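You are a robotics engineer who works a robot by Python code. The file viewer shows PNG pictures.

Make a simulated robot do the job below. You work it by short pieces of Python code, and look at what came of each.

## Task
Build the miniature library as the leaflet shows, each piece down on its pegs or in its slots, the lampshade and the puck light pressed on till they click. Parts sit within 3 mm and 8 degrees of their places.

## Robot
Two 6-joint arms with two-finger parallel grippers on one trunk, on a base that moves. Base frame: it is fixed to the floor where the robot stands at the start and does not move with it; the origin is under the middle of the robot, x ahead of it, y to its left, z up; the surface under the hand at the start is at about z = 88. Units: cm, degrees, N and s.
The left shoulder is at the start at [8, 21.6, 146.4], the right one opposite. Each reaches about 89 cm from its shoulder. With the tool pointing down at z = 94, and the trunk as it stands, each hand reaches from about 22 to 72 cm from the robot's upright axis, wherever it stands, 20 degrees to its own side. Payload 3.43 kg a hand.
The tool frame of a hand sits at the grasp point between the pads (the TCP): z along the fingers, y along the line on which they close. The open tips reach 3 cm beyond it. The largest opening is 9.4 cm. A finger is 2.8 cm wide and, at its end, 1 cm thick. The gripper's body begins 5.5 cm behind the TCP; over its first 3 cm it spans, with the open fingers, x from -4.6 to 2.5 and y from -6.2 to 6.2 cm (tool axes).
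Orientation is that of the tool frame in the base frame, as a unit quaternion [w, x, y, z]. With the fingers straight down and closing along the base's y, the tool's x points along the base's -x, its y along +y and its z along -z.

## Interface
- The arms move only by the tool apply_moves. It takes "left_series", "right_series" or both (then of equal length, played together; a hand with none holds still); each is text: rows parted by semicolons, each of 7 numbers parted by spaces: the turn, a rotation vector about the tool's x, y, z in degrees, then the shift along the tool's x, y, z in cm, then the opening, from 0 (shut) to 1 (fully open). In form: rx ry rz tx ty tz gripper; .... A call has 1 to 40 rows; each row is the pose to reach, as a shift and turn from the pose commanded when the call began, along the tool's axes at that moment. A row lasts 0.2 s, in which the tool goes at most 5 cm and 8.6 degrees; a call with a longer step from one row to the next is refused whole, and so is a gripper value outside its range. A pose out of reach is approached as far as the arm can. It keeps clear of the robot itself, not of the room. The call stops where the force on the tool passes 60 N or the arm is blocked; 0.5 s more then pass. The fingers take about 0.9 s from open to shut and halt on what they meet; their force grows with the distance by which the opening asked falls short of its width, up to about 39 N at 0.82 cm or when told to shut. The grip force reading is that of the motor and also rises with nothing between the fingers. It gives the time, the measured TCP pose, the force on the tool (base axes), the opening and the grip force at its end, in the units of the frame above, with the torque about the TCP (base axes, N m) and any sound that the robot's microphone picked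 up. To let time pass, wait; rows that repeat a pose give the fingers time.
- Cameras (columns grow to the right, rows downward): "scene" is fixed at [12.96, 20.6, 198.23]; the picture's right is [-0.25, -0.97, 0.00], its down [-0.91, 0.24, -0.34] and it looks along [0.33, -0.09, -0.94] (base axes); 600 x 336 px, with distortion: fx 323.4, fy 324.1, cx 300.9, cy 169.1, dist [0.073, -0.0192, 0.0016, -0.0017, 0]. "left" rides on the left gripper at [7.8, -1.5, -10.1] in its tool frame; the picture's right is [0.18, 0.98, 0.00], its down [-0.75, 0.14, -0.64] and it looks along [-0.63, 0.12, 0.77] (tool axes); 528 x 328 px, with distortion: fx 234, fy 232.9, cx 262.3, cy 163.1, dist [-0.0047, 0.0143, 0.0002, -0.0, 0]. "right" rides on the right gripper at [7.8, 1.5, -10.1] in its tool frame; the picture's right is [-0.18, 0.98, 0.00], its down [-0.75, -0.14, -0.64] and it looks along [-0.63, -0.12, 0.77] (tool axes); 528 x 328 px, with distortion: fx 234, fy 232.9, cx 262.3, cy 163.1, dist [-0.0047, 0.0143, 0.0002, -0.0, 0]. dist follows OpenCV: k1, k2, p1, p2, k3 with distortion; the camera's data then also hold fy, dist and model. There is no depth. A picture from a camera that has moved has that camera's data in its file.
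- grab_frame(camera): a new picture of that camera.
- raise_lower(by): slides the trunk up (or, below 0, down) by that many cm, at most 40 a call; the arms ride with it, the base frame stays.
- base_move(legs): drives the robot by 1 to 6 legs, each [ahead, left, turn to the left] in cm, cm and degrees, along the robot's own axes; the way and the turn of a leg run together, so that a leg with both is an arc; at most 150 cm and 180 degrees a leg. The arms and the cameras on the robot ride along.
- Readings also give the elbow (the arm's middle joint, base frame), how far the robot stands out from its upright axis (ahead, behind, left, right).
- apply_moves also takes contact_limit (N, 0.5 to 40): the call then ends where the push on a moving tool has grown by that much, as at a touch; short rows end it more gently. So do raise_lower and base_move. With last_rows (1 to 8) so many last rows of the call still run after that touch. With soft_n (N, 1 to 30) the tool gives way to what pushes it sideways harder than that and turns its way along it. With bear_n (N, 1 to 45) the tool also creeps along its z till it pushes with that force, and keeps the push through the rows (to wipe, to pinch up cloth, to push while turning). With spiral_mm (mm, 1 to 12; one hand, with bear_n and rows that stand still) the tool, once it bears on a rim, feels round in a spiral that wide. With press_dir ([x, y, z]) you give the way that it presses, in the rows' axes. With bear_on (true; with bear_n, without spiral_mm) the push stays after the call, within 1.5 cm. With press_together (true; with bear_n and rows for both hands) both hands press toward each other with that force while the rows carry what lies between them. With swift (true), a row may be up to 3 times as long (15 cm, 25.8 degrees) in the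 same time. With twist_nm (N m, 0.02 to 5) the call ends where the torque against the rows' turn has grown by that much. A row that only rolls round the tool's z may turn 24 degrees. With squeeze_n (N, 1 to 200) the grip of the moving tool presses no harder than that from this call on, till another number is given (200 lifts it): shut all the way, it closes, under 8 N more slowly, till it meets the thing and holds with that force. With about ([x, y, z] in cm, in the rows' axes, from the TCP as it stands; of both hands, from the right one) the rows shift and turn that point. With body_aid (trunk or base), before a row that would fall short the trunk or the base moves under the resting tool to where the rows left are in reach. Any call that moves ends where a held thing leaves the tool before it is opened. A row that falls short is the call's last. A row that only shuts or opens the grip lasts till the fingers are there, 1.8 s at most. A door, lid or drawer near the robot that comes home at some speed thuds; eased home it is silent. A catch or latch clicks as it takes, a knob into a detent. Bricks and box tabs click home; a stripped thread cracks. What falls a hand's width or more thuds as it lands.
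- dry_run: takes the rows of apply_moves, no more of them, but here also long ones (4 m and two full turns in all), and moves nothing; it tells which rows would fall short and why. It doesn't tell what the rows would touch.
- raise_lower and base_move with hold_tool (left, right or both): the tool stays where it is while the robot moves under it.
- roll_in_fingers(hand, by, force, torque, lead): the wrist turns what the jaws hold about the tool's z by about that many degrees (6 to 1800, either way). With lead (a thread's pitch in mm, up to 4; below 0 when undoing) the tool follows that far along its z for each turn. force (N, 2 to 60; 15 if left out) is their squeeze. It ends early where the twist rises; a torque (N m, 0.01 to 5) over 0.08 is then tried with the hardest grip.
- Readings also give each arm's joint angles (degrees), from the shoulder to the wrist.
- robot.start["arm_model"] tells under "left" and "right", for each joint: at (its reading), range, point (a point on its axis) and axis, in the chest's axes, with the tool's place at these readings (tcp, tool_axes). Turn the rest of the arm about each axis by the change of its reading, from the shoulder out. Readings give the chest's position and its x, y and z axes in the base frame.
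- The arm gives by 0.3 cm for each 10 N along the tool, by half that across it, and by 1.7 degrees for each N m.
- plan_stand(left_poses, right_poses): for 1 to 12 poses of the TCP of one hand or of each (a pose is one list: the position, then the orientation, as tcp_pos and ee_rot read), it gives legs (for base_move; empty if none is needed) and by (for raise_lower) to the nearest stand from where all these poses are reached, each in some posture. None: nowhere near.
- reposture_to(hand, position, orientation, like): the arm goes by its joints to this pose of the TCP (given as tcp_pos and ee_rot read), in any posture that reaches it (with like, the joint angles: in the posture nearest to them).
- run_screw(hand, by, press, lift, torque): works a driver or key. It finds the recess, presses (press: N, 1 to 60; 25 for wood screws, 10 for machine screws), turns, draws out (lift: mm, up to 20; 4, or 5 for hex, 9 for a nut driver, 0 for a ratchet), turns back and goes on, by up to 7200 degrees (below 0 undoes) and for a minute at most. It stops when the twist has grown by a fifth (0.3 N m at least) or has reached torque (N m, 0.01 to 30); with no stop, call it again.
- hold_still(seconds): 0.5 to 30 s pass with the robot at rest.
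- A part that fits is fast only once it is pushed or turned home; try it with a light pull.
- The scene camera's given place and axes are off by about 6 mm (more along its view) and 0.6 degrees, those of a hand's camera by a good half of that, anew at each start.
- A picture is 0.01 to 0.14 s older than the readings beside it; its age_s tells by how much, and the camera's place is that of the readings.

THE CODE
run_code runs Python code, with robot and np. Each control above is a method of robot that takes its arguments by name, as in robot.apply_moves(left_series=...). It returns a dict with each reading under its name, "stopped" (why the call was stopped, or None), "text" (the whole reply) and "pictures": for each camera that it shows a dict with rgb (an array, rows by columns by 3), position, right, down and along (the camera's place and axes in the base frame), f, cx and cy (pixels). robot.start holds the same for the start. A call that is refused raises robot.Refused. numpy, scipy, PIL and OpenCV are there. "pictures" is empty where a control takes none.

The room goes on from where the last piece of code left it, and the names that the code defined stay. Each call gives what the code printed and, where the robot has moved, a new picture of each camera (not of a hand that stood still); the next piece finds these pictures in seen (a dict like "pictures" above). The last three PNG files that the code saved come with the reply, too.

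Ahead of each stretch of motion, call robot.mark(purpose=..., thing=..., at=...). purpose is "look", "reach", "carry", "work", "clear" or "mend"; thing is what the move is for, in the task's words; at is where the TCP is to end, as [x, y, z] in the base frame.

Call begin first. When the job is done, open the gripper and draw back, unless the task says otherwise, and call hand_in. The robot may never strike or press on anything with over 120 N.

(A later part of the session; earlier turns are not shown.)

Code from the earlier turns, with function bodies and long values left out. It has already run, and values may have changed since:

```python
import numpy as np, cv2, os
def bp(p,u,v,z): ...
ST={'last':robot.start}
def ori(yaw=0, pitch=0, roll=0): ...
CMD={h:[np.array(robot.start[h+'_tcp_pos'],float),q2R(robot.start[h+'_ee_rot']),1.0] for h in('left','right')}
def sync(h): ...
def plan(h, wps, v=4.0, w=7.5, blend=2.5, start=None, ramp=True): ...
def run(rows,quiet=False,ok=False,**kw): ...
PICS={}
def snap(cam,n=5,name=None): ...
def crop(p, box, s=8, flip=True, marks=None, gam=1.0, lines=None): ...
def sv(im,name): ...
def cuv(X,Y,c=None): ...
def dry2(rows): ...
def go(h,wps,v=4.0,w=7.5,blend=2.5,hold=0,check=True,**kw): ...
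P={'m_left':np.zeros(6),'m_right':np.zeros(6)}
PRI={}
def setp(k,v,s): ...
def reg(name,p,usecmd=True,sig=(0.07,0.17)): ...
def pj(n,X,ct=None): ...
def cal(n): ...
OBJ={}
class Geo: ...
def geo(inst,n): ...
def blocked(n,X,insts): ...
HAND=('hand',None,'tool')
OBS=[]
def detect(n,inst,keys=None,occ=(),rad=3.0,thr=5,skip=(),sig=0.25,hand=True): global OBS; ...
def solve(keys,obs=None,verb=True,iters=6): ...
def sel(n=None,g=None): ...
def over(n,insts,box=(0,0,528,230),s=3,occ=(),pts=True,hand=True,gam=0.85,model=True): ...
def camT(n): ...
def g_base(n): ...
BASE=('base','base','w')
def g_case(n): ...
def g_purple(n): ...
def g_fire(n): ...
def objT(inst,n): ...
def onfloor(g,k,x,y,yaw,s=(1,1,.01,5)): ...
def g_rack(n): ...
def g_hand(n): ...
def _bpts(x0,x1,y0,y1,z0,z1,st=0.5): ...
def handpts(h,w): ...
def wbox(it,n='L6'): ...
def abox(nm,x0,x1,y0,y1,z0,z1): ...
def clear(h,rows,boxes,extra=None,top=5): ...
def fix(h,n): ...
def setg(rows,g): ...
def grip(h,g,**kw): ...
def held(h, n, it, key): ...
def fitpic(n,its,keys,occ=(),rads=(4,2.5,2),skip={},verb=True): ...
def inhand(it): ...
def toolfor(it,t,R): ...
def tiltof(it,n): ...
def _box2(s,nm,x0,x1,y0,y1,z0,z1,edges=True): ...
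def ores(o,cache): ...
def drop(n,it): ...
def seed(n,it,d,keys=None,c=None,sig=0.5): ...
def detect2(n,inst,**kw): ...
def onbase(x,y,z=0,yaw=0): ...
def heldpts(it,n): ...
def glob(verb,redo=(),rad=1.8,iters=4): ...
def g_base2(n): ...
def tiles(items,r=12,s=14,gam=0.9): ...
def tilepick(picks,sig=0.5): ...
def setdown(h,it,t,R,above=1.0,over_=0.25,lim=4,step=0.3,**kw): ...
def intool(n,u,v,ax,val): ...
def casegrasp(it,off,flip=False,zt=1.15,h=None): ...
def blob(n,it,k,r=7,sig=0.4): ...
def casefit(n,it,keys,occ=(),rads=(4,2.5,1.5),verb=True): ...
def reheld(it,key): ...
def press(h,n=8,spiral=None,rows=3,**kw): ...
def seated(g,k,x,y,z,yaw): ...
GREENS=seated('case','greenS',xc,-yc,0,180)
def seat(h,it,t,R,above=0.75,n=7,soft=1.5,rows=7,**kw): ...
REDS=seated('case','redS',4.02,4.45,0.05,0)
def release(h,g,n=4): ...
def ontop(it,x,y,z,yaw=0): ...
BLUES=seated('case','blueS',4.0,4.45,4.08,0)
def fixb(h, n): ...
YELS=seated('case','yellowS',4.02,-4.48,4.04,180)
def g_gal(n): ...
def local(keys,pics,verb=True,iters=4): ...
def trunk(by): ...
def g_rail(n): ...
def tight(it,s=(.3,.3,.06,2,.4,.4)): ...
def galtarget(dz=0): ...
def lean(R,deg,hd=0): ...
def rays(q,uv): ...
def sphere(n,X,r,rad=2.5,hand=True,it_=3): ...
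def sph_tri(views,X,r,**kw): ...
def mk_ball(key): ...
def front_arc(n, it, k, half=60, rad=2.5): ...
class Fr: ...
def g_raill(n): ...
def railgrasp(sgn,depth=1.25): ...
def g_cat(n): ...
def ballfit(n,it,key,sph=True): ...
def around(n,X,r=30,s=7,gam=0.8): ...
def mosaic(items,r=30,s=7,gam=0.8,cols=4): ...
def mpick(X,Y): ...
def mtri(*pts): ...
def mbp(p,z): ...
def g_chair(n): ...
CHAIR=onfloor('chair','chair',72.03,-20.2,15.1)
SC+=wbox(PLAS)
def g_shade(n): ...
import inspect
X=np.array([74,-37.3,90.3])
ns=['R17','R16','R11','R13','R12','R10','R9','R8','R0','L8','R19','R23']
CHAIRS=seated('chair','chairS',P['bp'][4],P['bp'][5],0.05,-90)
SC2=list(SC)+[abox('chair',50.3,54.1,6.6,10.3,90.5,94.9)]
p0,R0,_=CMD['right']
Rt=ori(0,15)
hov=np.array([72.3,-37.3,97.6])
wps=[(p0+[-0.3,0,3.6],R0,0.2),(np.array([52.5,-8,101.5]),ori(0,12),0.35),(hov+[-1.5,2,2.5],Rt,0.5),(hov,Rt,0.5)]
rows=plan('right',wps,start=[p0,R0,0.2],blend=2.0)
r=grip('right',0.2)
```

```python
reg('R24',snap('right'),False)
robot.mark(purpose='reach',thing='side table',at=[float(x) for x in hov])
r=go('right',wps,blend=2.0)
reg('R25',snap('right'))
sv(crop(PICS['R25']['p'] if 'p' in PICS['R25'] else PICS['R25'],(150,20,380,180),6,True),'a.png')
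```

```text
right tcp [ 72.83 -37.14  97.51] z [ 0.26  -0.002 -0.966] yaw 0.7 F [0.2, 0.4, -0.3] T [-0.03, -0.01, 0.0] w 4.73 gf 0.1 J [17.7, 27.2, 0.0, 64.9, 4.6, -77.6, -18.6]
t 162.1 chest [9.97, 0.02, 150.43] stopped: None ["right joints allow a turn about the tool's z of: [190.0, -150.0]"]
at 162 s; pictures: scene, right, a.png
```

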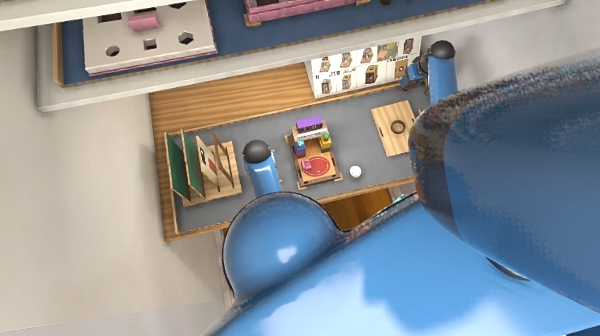

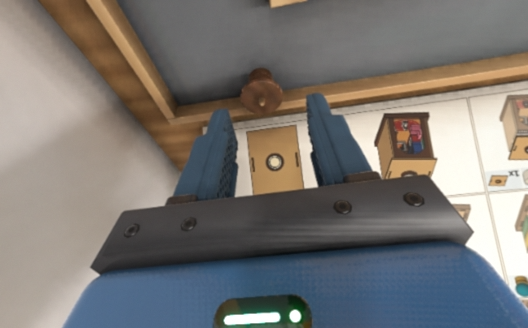

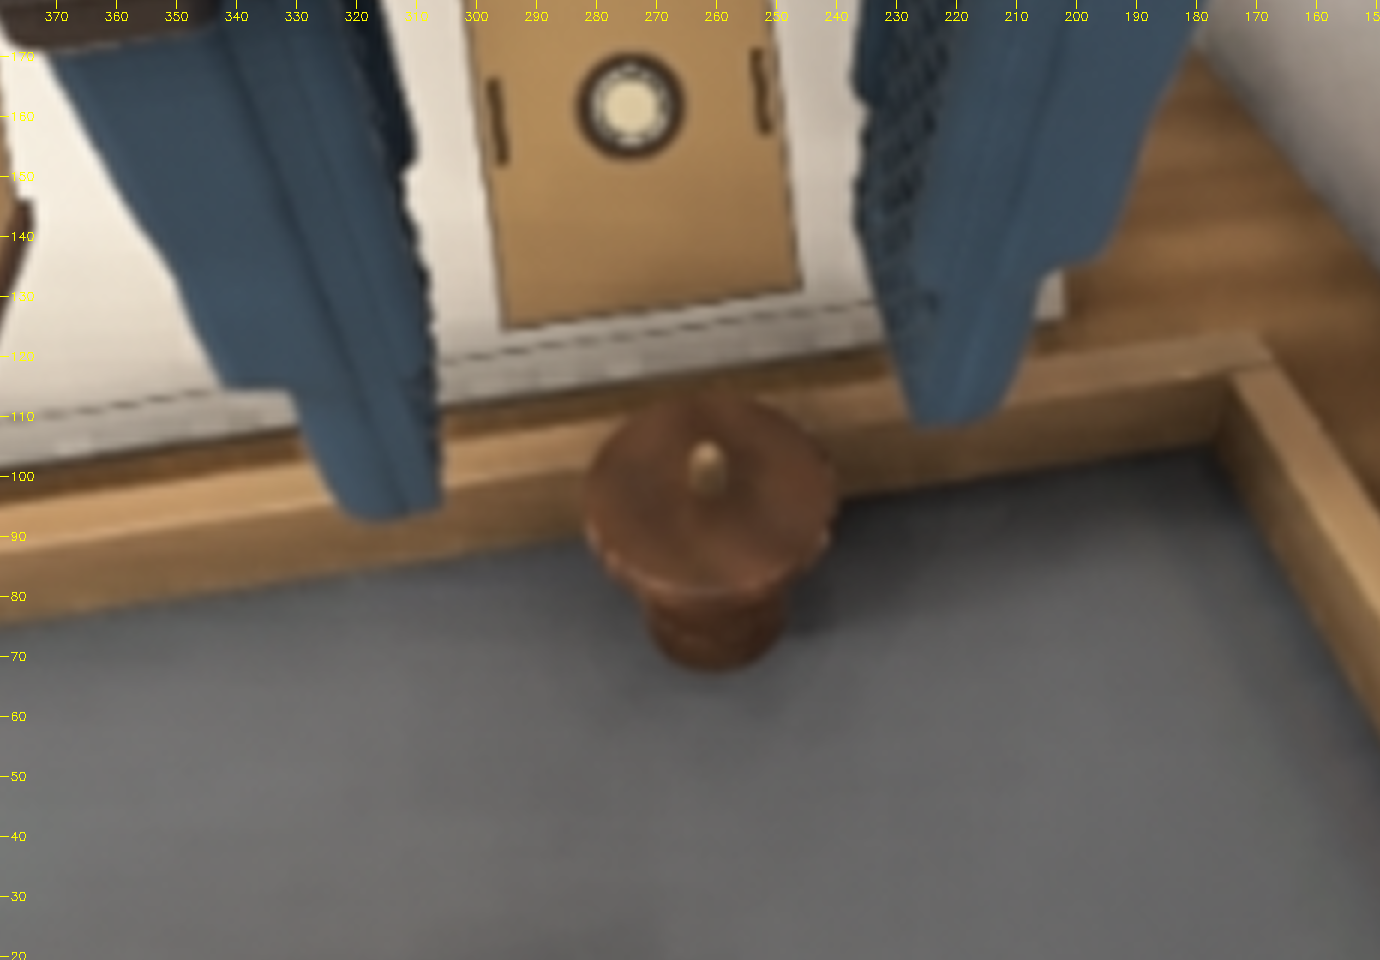

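```python
sync()
reg('R25',snap('right'),False)
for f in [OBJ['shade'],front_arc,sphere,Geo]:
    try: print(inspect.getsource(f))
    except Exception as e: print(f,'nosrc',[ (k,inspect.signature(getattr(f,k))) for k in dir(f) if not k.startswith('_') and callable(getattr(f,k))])
print(PICS['R25'].keys(), PRI['p_R25'])
```

```text
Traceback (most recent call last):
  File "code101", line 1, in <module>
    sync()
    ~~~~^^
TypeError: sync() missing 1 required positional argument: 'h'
at 162 s; pictures: none, as the robot has not moved
```

```python
sync('right')
reg('R25',snap('right'),False)
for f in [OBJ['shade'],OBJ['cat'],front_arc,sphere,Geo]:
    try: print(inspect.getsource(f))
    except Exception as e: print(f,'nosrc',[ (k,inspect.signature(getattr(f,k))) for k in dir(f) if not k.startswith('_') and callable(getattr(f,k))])
print(PICS['R25'].keys(), PRI['p_R25'])
```

```text
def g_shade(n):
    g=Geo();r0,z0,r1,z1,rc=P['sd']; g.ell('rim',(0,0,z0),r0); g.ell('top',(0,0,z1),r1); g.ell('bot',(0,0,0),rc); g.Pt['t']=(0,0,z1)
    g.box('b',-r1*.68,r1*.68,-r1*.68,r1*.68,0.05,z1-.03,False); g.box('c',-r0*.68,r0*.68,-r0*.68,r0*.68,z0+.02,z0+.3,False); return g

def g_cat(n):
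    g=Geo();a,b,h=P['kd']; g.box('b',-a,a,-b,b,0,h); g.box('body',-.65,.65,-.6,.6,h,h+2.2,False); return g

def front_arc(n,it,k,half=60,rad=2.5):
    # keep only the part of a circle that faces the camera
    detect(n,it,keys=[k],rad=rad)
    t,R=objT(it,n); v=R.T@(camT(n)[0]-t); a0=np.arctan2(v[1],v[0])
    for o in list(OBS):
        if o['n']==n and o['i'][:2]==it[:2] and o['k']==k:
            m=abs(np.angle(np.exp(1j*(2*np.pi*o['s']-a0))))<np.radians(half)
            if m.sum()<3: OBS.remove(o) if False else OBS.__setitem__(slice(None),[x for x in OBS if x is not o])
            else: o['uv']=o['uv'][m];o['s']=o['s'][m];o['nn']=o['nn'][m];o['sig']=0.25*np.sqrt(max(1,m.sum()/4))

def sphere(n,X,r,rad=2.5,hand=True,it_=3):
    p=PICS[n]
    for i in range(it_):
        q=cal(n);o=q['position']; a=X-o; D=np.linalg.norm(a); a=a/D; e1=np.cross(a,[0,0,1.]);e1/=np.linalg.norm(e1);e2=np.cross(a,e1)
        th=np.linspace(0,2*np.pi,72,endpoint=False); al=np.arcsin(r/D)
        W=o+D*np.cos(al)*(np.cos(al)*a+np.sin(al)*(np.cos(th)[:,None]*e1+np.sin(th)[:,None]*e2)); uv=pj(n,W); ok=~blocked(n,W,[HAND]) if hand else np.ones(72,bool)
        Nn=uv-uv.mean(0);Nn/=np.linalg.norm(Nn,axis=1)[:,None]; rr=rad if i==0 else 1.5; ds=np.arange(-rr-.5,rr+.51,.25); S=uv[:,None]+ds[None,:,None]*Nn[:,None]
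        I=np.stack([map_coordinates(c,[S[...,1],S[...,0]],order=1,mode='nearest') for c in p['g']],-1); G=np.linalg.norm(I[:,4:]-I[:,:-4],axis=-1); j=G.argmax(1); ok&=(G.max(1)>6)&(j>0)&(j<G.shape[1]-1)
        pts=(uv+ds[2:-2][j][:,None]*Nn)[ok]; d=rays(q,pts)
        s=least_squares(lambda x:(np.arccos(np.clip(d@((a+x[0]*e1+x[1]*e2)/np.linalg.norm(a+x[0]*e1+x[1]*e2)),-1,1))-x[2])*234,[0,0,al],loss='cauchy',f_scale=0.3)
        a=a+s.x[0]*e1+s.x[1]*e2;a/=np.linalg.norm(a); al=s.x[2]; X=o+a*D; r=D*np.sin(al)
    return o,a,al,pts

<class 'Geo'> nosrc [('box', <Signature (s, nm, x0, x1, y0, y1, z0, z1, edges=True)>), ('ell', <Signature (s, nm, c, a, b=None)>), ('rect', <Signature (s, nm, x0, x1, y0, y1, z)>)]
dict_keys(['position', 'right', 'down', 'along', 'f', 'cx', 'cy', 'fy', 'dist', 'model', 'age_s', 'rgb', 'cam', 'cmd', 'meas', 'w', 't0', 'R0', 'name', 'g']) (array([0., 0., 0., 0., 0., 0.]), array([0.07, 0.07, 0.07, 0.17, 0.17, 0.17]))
at 162 s; pictures: none, as the robot has not moved
```

```python
def g_table(n):
    g=Geo();rf,rd,h0,h1,hp=P['td']; g.ell('foot',(0,0,0),rf); g.ell('top',(0,0,h1),rd); g.ell('und',(0,0,h0),rd); g.Pt['peg']=(0,0,h1+hp); g.Pt['peg0']=(0,0,h1)
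    g.box('b',-rf*.68,rf*.68,-rf*.68,rf*.68,0.05,h0,False); g.box('c',-rd*.68,rd*.68,-rd*.68,rd*.68,h0+.02,h1-.02,False); return g
OBJ['table']=g_table
setp('td',[1.05,1.5,2.4,2.8,0.7],[.2,.2,.3,.3,.3])
q=cal('R25'); a=bp(q,260.5,67.3,P['zf'][0]); print(a)
TABLE=onfloor('table','tableP',a[0]+1.05,a[1],0); P['tableP'][2]=P['zf'][0]; PRI['tableP'][0][2]=P['zf'][0]
sv(over('R25',[TABLE],box=(220,55,300,125),s=14),'a.png')
sv(crop(PICS['R25'],(220,55,300,125),14,True,0.6),'b.png')
```

```text
[ 73.41546994 -37.49711843  88.73992815]
Traceback (most recent call last):
  File "code103", line 9, in <module>
    sv(crop(PICS['R25'],(220,55,300,125),14,True,0.6),'b.png')
       ~~~~^^^^^^^^^^^^^^^^^^^^^^^^^^^^^^^^^^^^^^^^^^
  File "code14", line 27, in crop
    for m in (marks if marks is not None else []): cv2.circle(o,xy(*m),40,(0,255,255),1,cv2.LINE_AA,4)
              ^^^^^^^^^^^^^^^^^^^^^^^^^^^^^^^^^^
TypeError: 'float' object is not iterable
at 162 s; pictures: a.png
```

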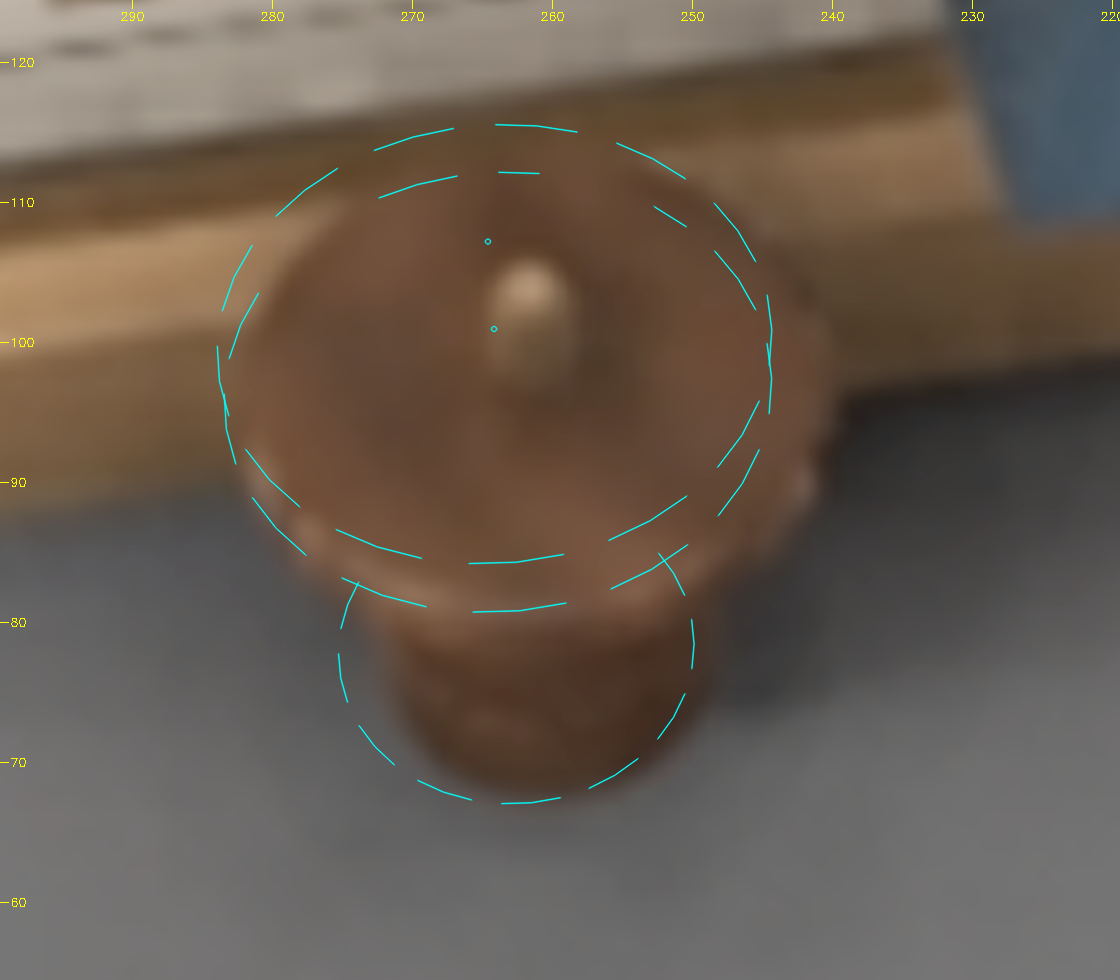

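```python
def arc(n,it,k,a_c=0,half=60,rad=2.5):
    detect(n,it,keys=[k],rad=rad)
    t,R=objT(it,n); v=R.T@(camT(n)[0]-t); a0=np.arctan2(v[1],v[0])+np.radians(a_c)
    for o in list(OBS):
        if o['n']==n and o['i'][:2]==it[:2] and o['k']==k:
            m=abs(np.angle(np.exp(1j*(2*np.pi*o['s']-a0))))<np.radians(half)
            if m.sum()<3: OBS[:]=[x for x in OBS if x is not o]
            else: o['uv']=o['uv'][m];o['s']=o['s'][m];o['nn']=o['nn'][m];o['sig']=0.25*np.sqrt(max(1,m.sum()/4))
P['tableP'][:2]+=[-0.05,-0.22]; P['td'][:]=[0.95,1.57,2.3,2.65,0.7]
for rad in (2.5,1.5,1.5):
    arc('R25',TABLE,'foot',0,80,rad); arc('R25',TABLE,'und',0,80,rad); arc('R25',TABLE,'top',180,95,rad)
    for n in ['R8','R19','R9']:
        arc(n,TABLE,'foot',0,75,rad); arc(n,TABLE,'top',180,80,rad)
    solve(['tableP','td'],sel(['R25','R8','R19','R9'],['table']),verb=(rad==1.5))
sv(over('R25',[TABLE],box=(220,55,300,125),s=14,gam=0.6),'a.png')
sv(np.hstack([over(n,[TABLE],box=(0,y0,40,y0+50),s=10,gam=0.6) for n,y0 in [('R8',225),('R19',212),('R23',238)]]+[over('R0',[TABLE],box=(65,230,105,280),s=10,gam=0.6)]),'b.png')
```

```text
rms 0.44 med 0.23 n 123
  tableP [74.27, -37.67, 88.74, 0.02] +- [0.02, 0.01, 0.01, 4.89]
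  td [0.9, 1.62, 2.63, 2.6, 0.7] +- [0.02, 0.01, 0.05, 0.02, 0.3]
rms 0.44 med 0.23 n 123
  tableP [74.27, -37.67, 88.74, 0.03] +- [0.02, 0.01, 0.01, 4.89]
  td [0.9, 1.62, 2.62, 2.6, 0.7] +- [0.02, 0.01, 0.05, 0.02, 0.3]
at 162 s; pictures: a.png, b.png
```

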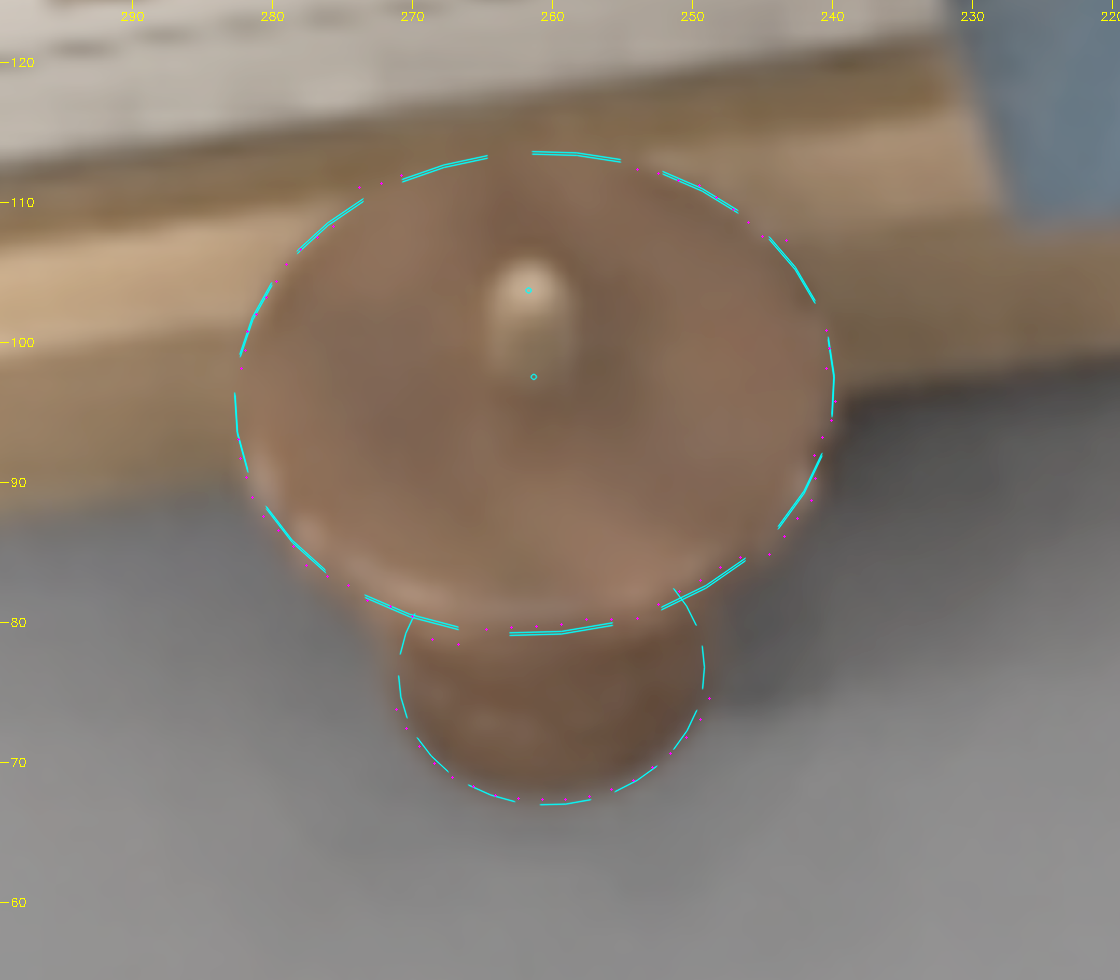

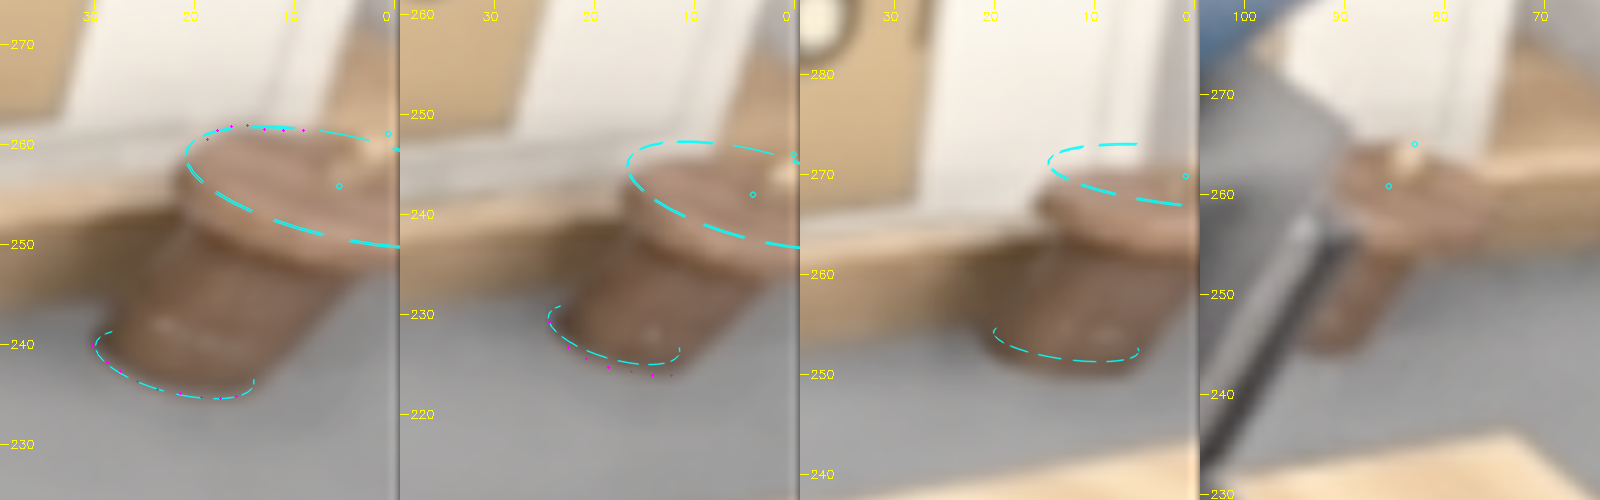

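```python
drop('R25',TABLE); 
for n in ['R8','R19','R9']: drop(n,TABLE)
setp('td',[0.9,1.62,2.3,2.6,0.7],[.03,.03,.05,.05,.1])
q=cal('R25'); zf=P['zf'][0]
print([bp(q,u,v,zf).round(2) for u,v in [(238,96.5),(200,101.8),(300,88),(350,80.5)]])
t,_=objT(TABLE,None); Rg=ori(0,15); zd=Rg.apply([0,0,1.])
pg=t+[0,0,2.45]-2.0*zd+[-0.1,0,0]; print(pg)
fix('right','R25')
rows=plan('right',[(pg-1.5*zd,Rg,0.48),(pg,Rg,0.48)],v=2.0,blend=1.0)
clear('right',rows,list(SC)); print(len(rows),dry2({'right':rows}))
```

```text
[array([ 75.85, -39.94,  88.74]), array([ 75.76, -43.42,  88.74]), array([ 76.01, -34.47,  88.74]), array([ 76.07, -30.24,  88.74])]
[ 73.65038943 -37.67441067  93.1217798 ]
fix [-0.05 -0.03 -0.  ] [ 0.07 -0.07 -0.11]
[('tip+', 'rim', 0.78), ('tip-', 'rim', 0.78), ('tip+', 'floor', 0.91), ('tip-', 'floor', 0.91), ('fing+', 'rim', 2.19)]
5 True
at 162 s; pictures: scene
```

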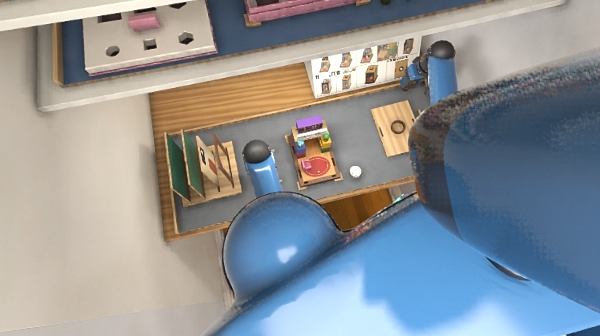

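```python
pg=t+[0,0,2.45]-2.1*zd+[-0.42,0,0]; print(pg)
rows=plan('right',[(pg-1.5*zd,Rg,0.48),(pg,Rg,0.48)],v=2.0,blend=1.0)
robot.mark(purpose='reach',thing='side table',at=[float(x) for x in pg])
r=run({'right':rows},contact_limit=6)
reg('R26',snap('right'))
sv(over('R26',[TABLE],box=(200,60,330,170),s=9,gam=0.6),'a.png')
```

```text
[ 73.30450752 -37.67441067  93.21837239]
right tcp [ 73.22 -37.58  93.24] z [ 0.26  -0.002 -0.966] yaw -0.1 F [-0.4, 0.5, 0.9] T [0.0, 0.01, 0.0] w 4.48 gf 0.1 J [17.9, 30.1, 0.0, 52.3, 4.7, -68.1, -18.7]
t 164.5 chest [9.99, 0.02, 150.43] stopped: None ["right joints allow a turn about the tool's z of: [190.0, -150.0]"]
at 165 s; pictures: scene, right, a.png
```

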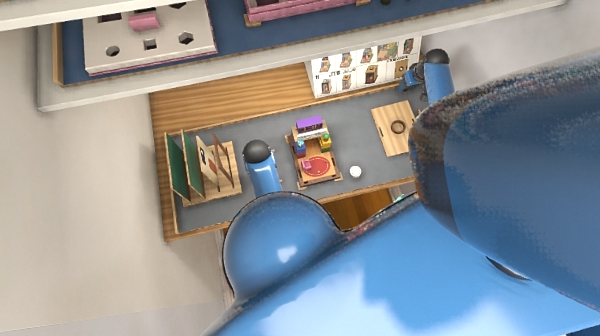

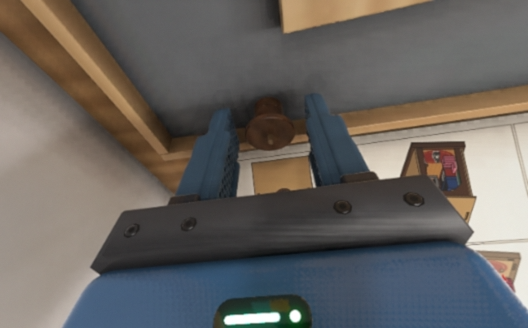

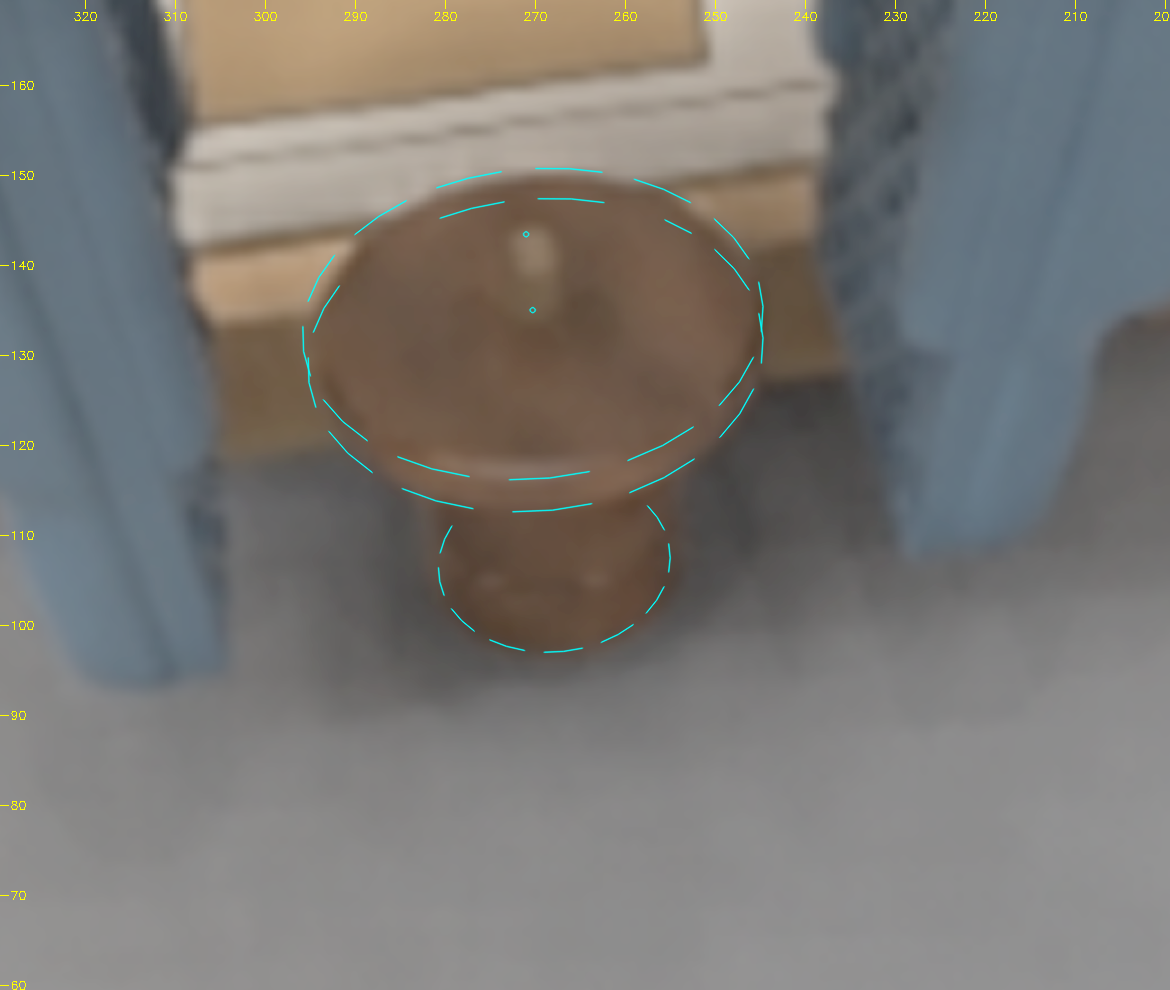

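```python
r=grip('right',0.0,squeeze_n=15)
reg('R27',snap('right'))
sv(over('R27',[TABLE],box=(200,60,330,170),s=9,gam=0.6),'a.png')
```

```text
right tcp [ 73.22 -37.57  93.23] z [ 0.258 -0.002 -0.966] yaw -0.1 F [0.6, 0.1, 0.3] T [0.01, 0.0, -0.02] w 3.15 gf 15.5 J [17.9, 30.1, 0.0, 52.2, 4.7, -68.1, -18.7]
t 165.9 chest [9.98, 0.02, 150.43] stopped: None ["right joints allow a turn about the tool's z of: [190.0, -150.0]"]
at 166 s; pictures: scene, right, a.png
```

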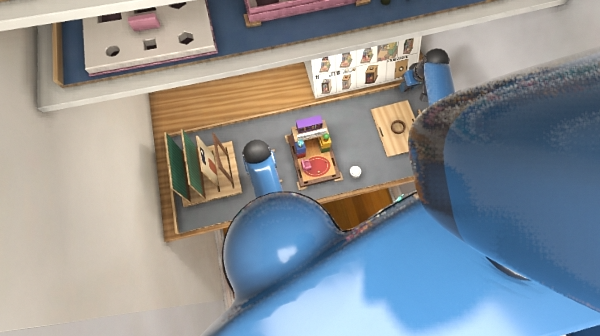

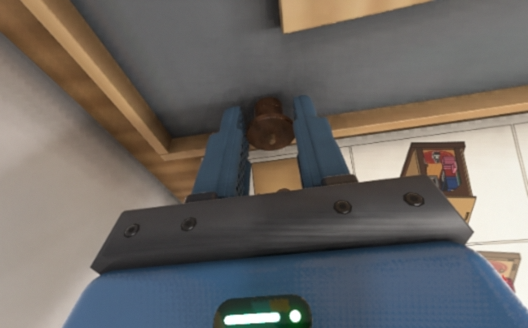

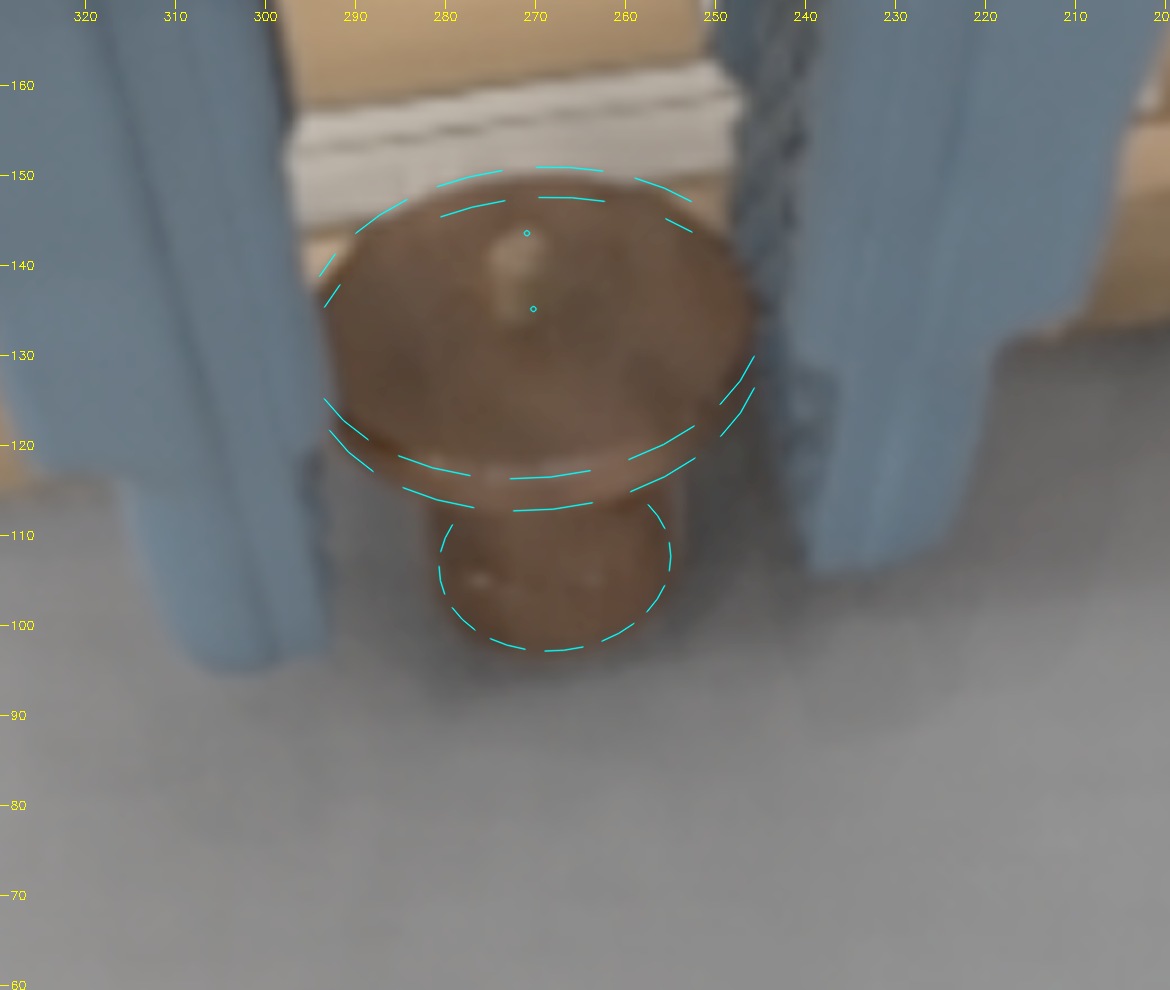

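```python
TH=held('right','R27',TABLE,'tableH'); tight(TH,(.2,.2,.05,.01,.3,.3))
P['td'][1]=1.6
for rad in (2,1.5):
    arc('R27',TH,'foot',0,70,rad); arc('R27',TH,'top',180,55,rad)
    solve(['tableH'],sel(['R27'],['table']),verb=(rad==1.5))
print(inhand(TH)[0])
fitpic('R24',[BASE],['p_R24'],occ=[CHAIRS,GREENS,YELS,REDS,BLUES])
Xp=onbase(P['bp'][9],P['bp'][10],0.33)[0]
c=[]
for n in PICS:
    if n[0] not in 'LR': continue
    q=cal(n); uv=np.array(pj(n,Xp)).ravel(); d=np.linalg.norm(Xp-q['position'])
    if 10<uv[0]<518 and 10<uv[1]<200 and (Xp-q['position'])@q['along']>0 and not blocked(n,Xp[None],[HAND])[0]: c.append((round(float(d),1),n))
print(sorted(c))
ns=[n for d,n in sorted(c)][:12]
m=mosaic([(n,Xp) for n in ns],r=12,s=16,cols=4)
for i,n in enumerate(ns):
    for z,col in [(0,(0,255,0)),(0.6,(0,255,255))]:
        uv=np.ravel(pj(n,onbase(P['bp'][9],P['bp'][10],z)[0])); c0=ST['mos'][i][1]
        # invert cuv
        a=np.array(cuv(0,0,c0)); b=np.array(cuv(100,100,c0)); XY=(uv-a)/(b-a)*100
        cv2.circle(m,(int(XY[0]+384*(i%4)),int(XY[1]+384*(i//4))),3,col,-1)
sv(m,'a.png')
```

```text
rms 0.29 med 0.18 n 44
  tableH [0.92, -0.01, -4.44, -0.0, -0.0, 0.01] +- [0.03, 0.01, 0.03, 0.01, 0.3, 0.3]
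[ 0.25435572 -0.004903    4.52252901]
rms 0.78 med 0.57 n 610
  p_R24 [-0.03, -0.02, 0.07, 0.2, 0.18, -0.31] +- [0.01, 0.01, 0.02, 0.09, 0.1, 0.04]
[(18.3, 'L28'), (19.9, 'R24'), (20.0, 'R23'), (20.2, 'L9'), (20.9, 'R22'), (21.0, 'L36'), (21.1, 'L8'), (21.9, 'R0'), (22.1, 'L35'), (22.9, 'L23'), (23.5, 'R19'), (23.9, 'L20'), (24.1, 'L22'), (24.6, 'R18'), (25.2, 'L31'), (26.5, 'L30'), (27.1, 'R14'), (27.3, 'L32')]
at 166 s; pictures: a.png
```

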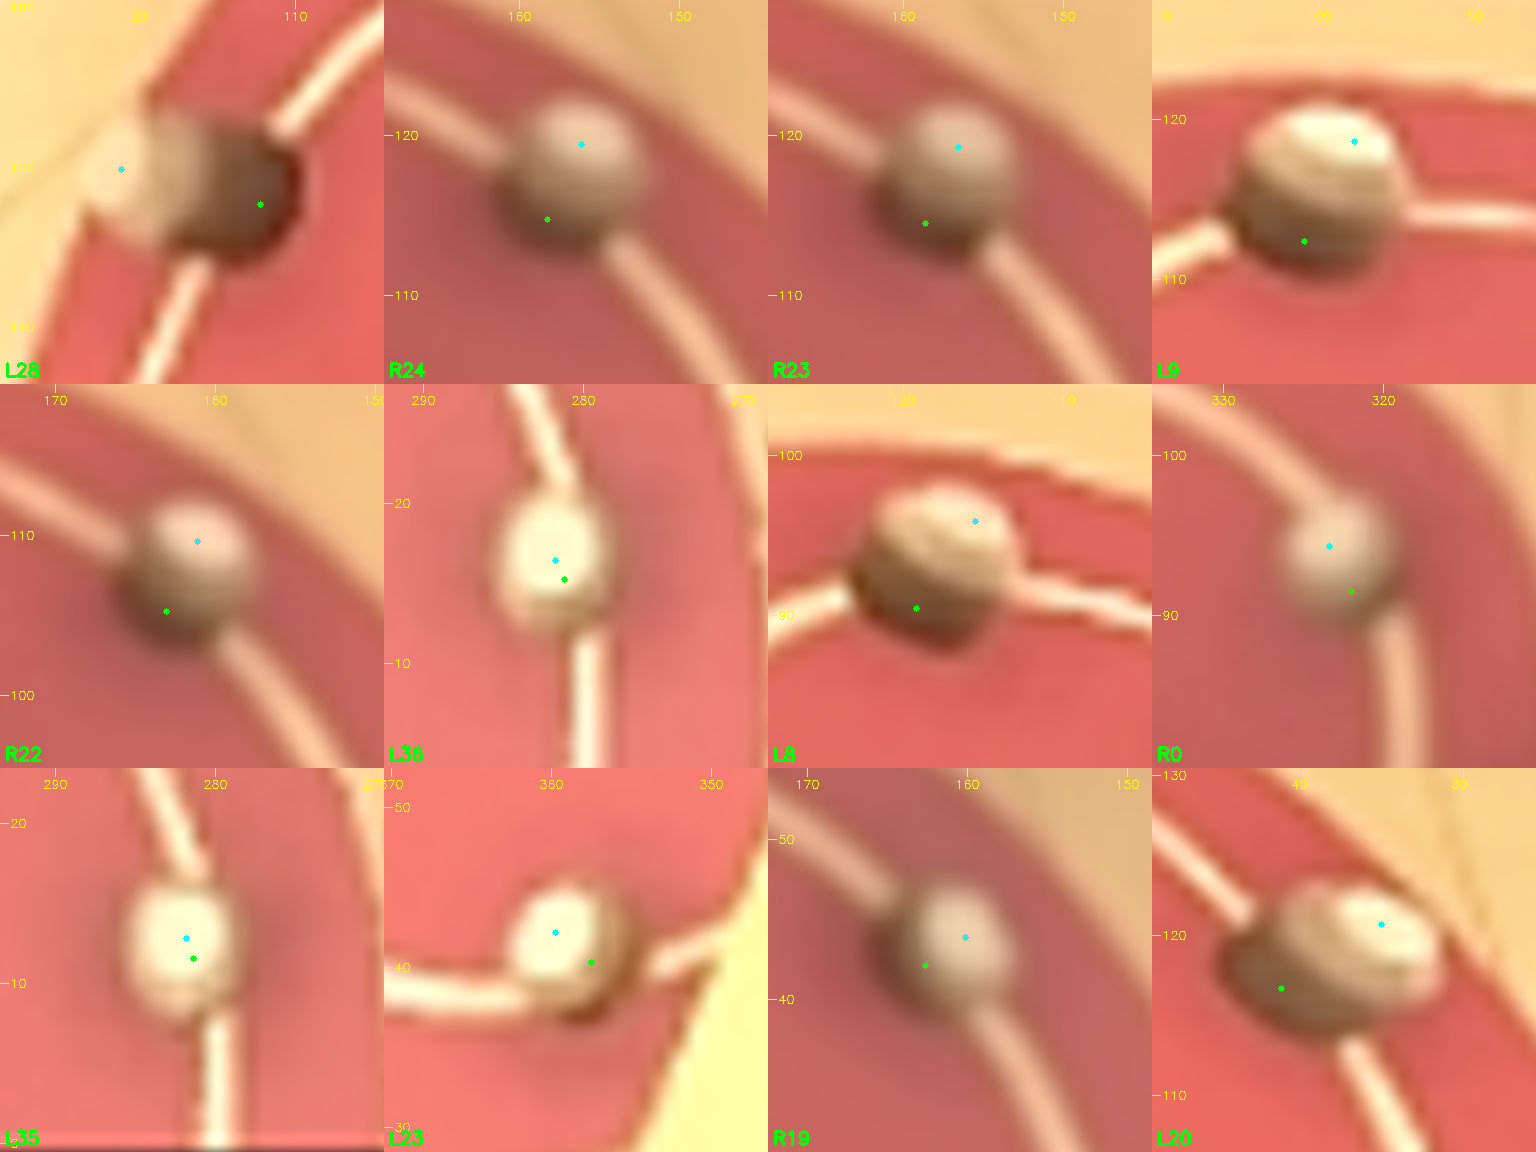

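```python
t,R=onbase(P['bp'][9],P['bp'][10],0.03,0)
p,Rt=toolfor(TH,t,R); print(p,Rt.apply([0,0,1.]))
p0=CMD['right'][0]
wps=[(p0+[-0.6,0,4.5],None,None),(np.array([52,-10,99.0]),Rt,None),(p+[0,0,3.2],Rt,None),(p+[0,0,1.3],Rt,None)]
rows=plan('right',wps,blend=2.2)
clear('right',rows,SC2,heldpts(TH,'R27'),top=7); print(len(rows),dry2({'right':rows}))
clear('right',[(p,Rt,0.34),(p,Rt,0.48)],SC2,top=7)
```

```text
[51.18815944  1.18344549 94.98576806] [ 0.25794056 -0.00475902 -0.96614907]
Traceback (most recent call last):
  File "code109", line 6, in <module>
    clear('right',rows,SC2,heldpts(TH,'R27'),top=7); print(len(rows),dry2({'right':rows}))
    ~~~~~^^^^^^^^^^^^^^^^^^^^^^^^^^^^^^^^^^^^^^^^^^
  File "code26", line 23, in clear
    for nm,t,Rb,lo,hi in boxes:
        ^^^^^^^^^^^^^
ValueError: not enough values to unpack (expected 5, got 1)
at 166 s; pictures: none, as the robot has not moved
```

```python
SC2=list(SC)+abox('chair',50.6,53.8,6.9,10.1,90.5,94.7)
clear('right',rows,SC2,heldpts(TH,'R27'),top=7); print(len(rows),dry2({'right':rows}))
clear('right',[(p,Rt,0.34),(p,Rt,0.48)],SC2,top=7)
```

```text
[('held', 'floor', 1.06), ('held', 'base', 1.38), ('tip+', 'rim', 1.86), ('tip-', 'rim', 1.86), ('held', 'rim', 1.86), ('tip+', 'floor', 2.19), ('tip-', 'floor', 2.19)]
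16 True
[('tip+', 'base', 1.2), ('tip-', 'base', 1.21), ('fing+', 'chair', 1.85), ('box', 'plantS', 2.14), ('tip-', 'greenS', 2.42), ('tip+', 'chair', 2.45), ('tip+', 'greenS', 2.53)]
at 166 s; pictures: scene
```

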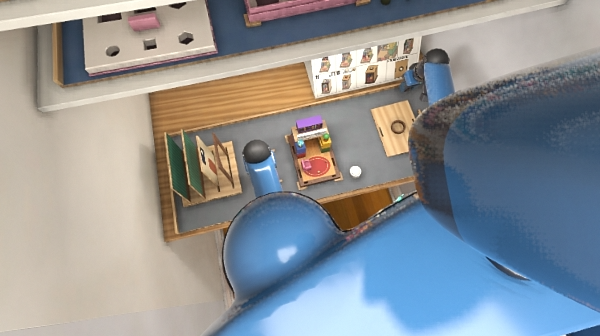

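```python
robot.mark(purpose='carry',thing='side table',at=[float(x) for x in p])
r=run({'right':rows})
reg('R28',snap('right'))
fitpic('R28',[BASE],['p_R28'],occ=[TH,CHAIRS,GREENS,YELS,REDS,BLUES])
sv(over('R28',[TH,BASE,CHAIRS],box=(170,20,400,180),s=6,gam=0.7),'a.png')
```

```text
right tcp [51.21  1.25 96.5 ] z [ 0.256 -0.004 -0.967] yaw -0.9 F [-0.5, 0.2, -0.5] T [-0.02, 0.01, -0.01] w 3.15 gf 14.7 J [-39.2, 0.7, 0.0, 99.8, -9.5, -89.2, 39.5]
t 169.5 chest [9.98, -0.01, 150.43] stopped: None ["right joints allow a turn about the tool's z of: [130.0, -210.0]"]
rms 0.50 med 0.35 n 408
  p_R28 [-0.07, -0.03, 0.04, 0.23, 0.22, 0.1] +- [0.01, 0.01, 0.01, 0.09, 0.06, 0.05]
at 169 s; pictures: scene, right, a.png
```

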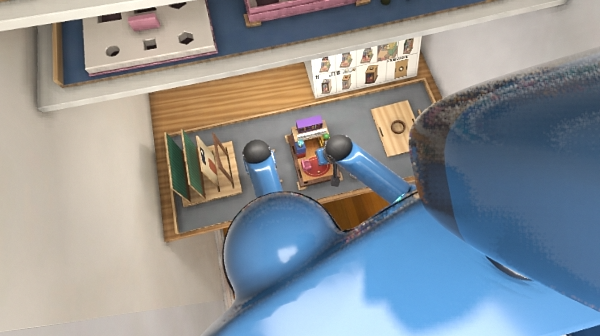

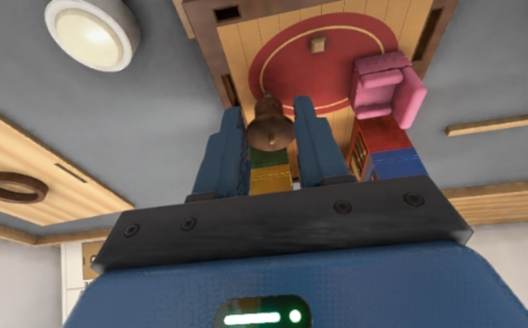

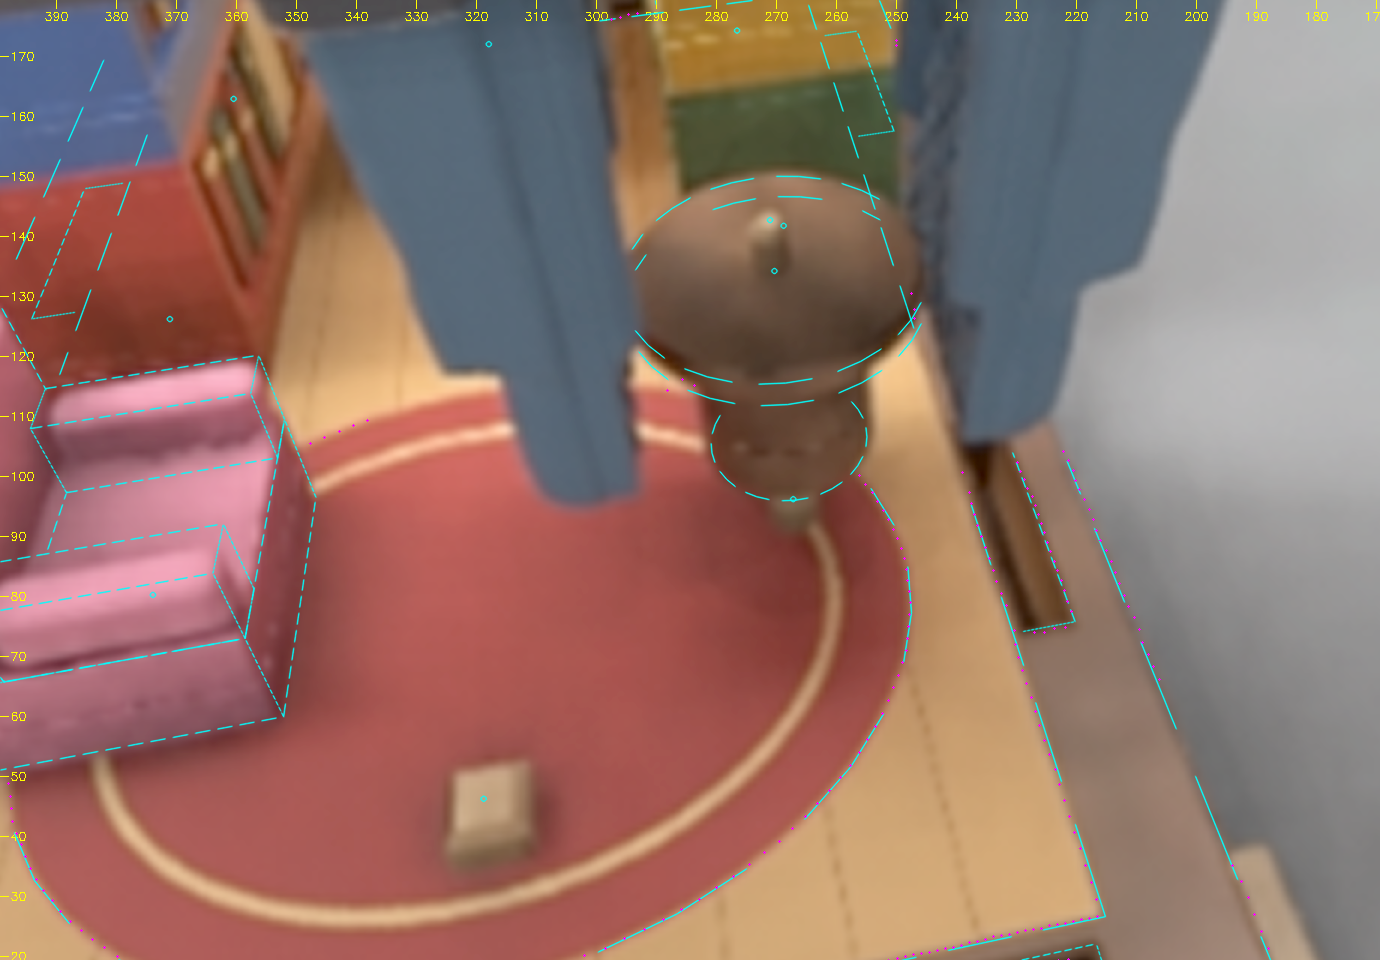

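```python
fix('right','R28'); t,R=onbase(P['bp'][9],P['bp'][10],0.03,0)
r=seat('right',TH,t,R,above=0.78,n=4.5,rows=9)
reg('R29',snap('right'),False)
fitpic('R29',[BASE],['p_R29'],occ=[TH,CHAIRS,GREENS,YELS,REDS,BLUES])
print(tiltof(TH,'R29'),t)
sv(over('R29',[TH,BASE],box=(200,50,340,170),s=8,gam=0.7),'a.png')
```

```text
fix [-0.08 -0.03  0.19] [0.29 0.33 0.03]
right tcp [51.25  1.25 95.1 ] z [ 0.264 -0.008 -0.965] yaw -1.0 F [-2.7, -2.7, 5.4] T [-0.12, -0.04, -0.02] w 3.15 gf 14.9 J [-39.5, 0.6, 0.0, 97.0, -10.2, -86.2, 40.3]
t 172.4 chest [9.85, -0.01, 150.36] stopped: None ["right joints allow a turn about the tool's z of: [130.0, -210.0]"]
height over seat 0.11 xy [0.06 0.07]
rms 0.40 med 0.25 n 445
  p_R29 [-0.04, 0.04, -0.03, 0.09, -0.3, -0.08] +- [0.01, 0.01, 0.01, 0.08, 0.12, 0.05]
(array([52.04,  1.18, 90.58]), 'yaw -0.9', 'lean(x,y)', array([-0.7,  0.2])) [52.10891069  1.16063981 90.55071603]
at 172 s; pictures: scene, right, a.png
```

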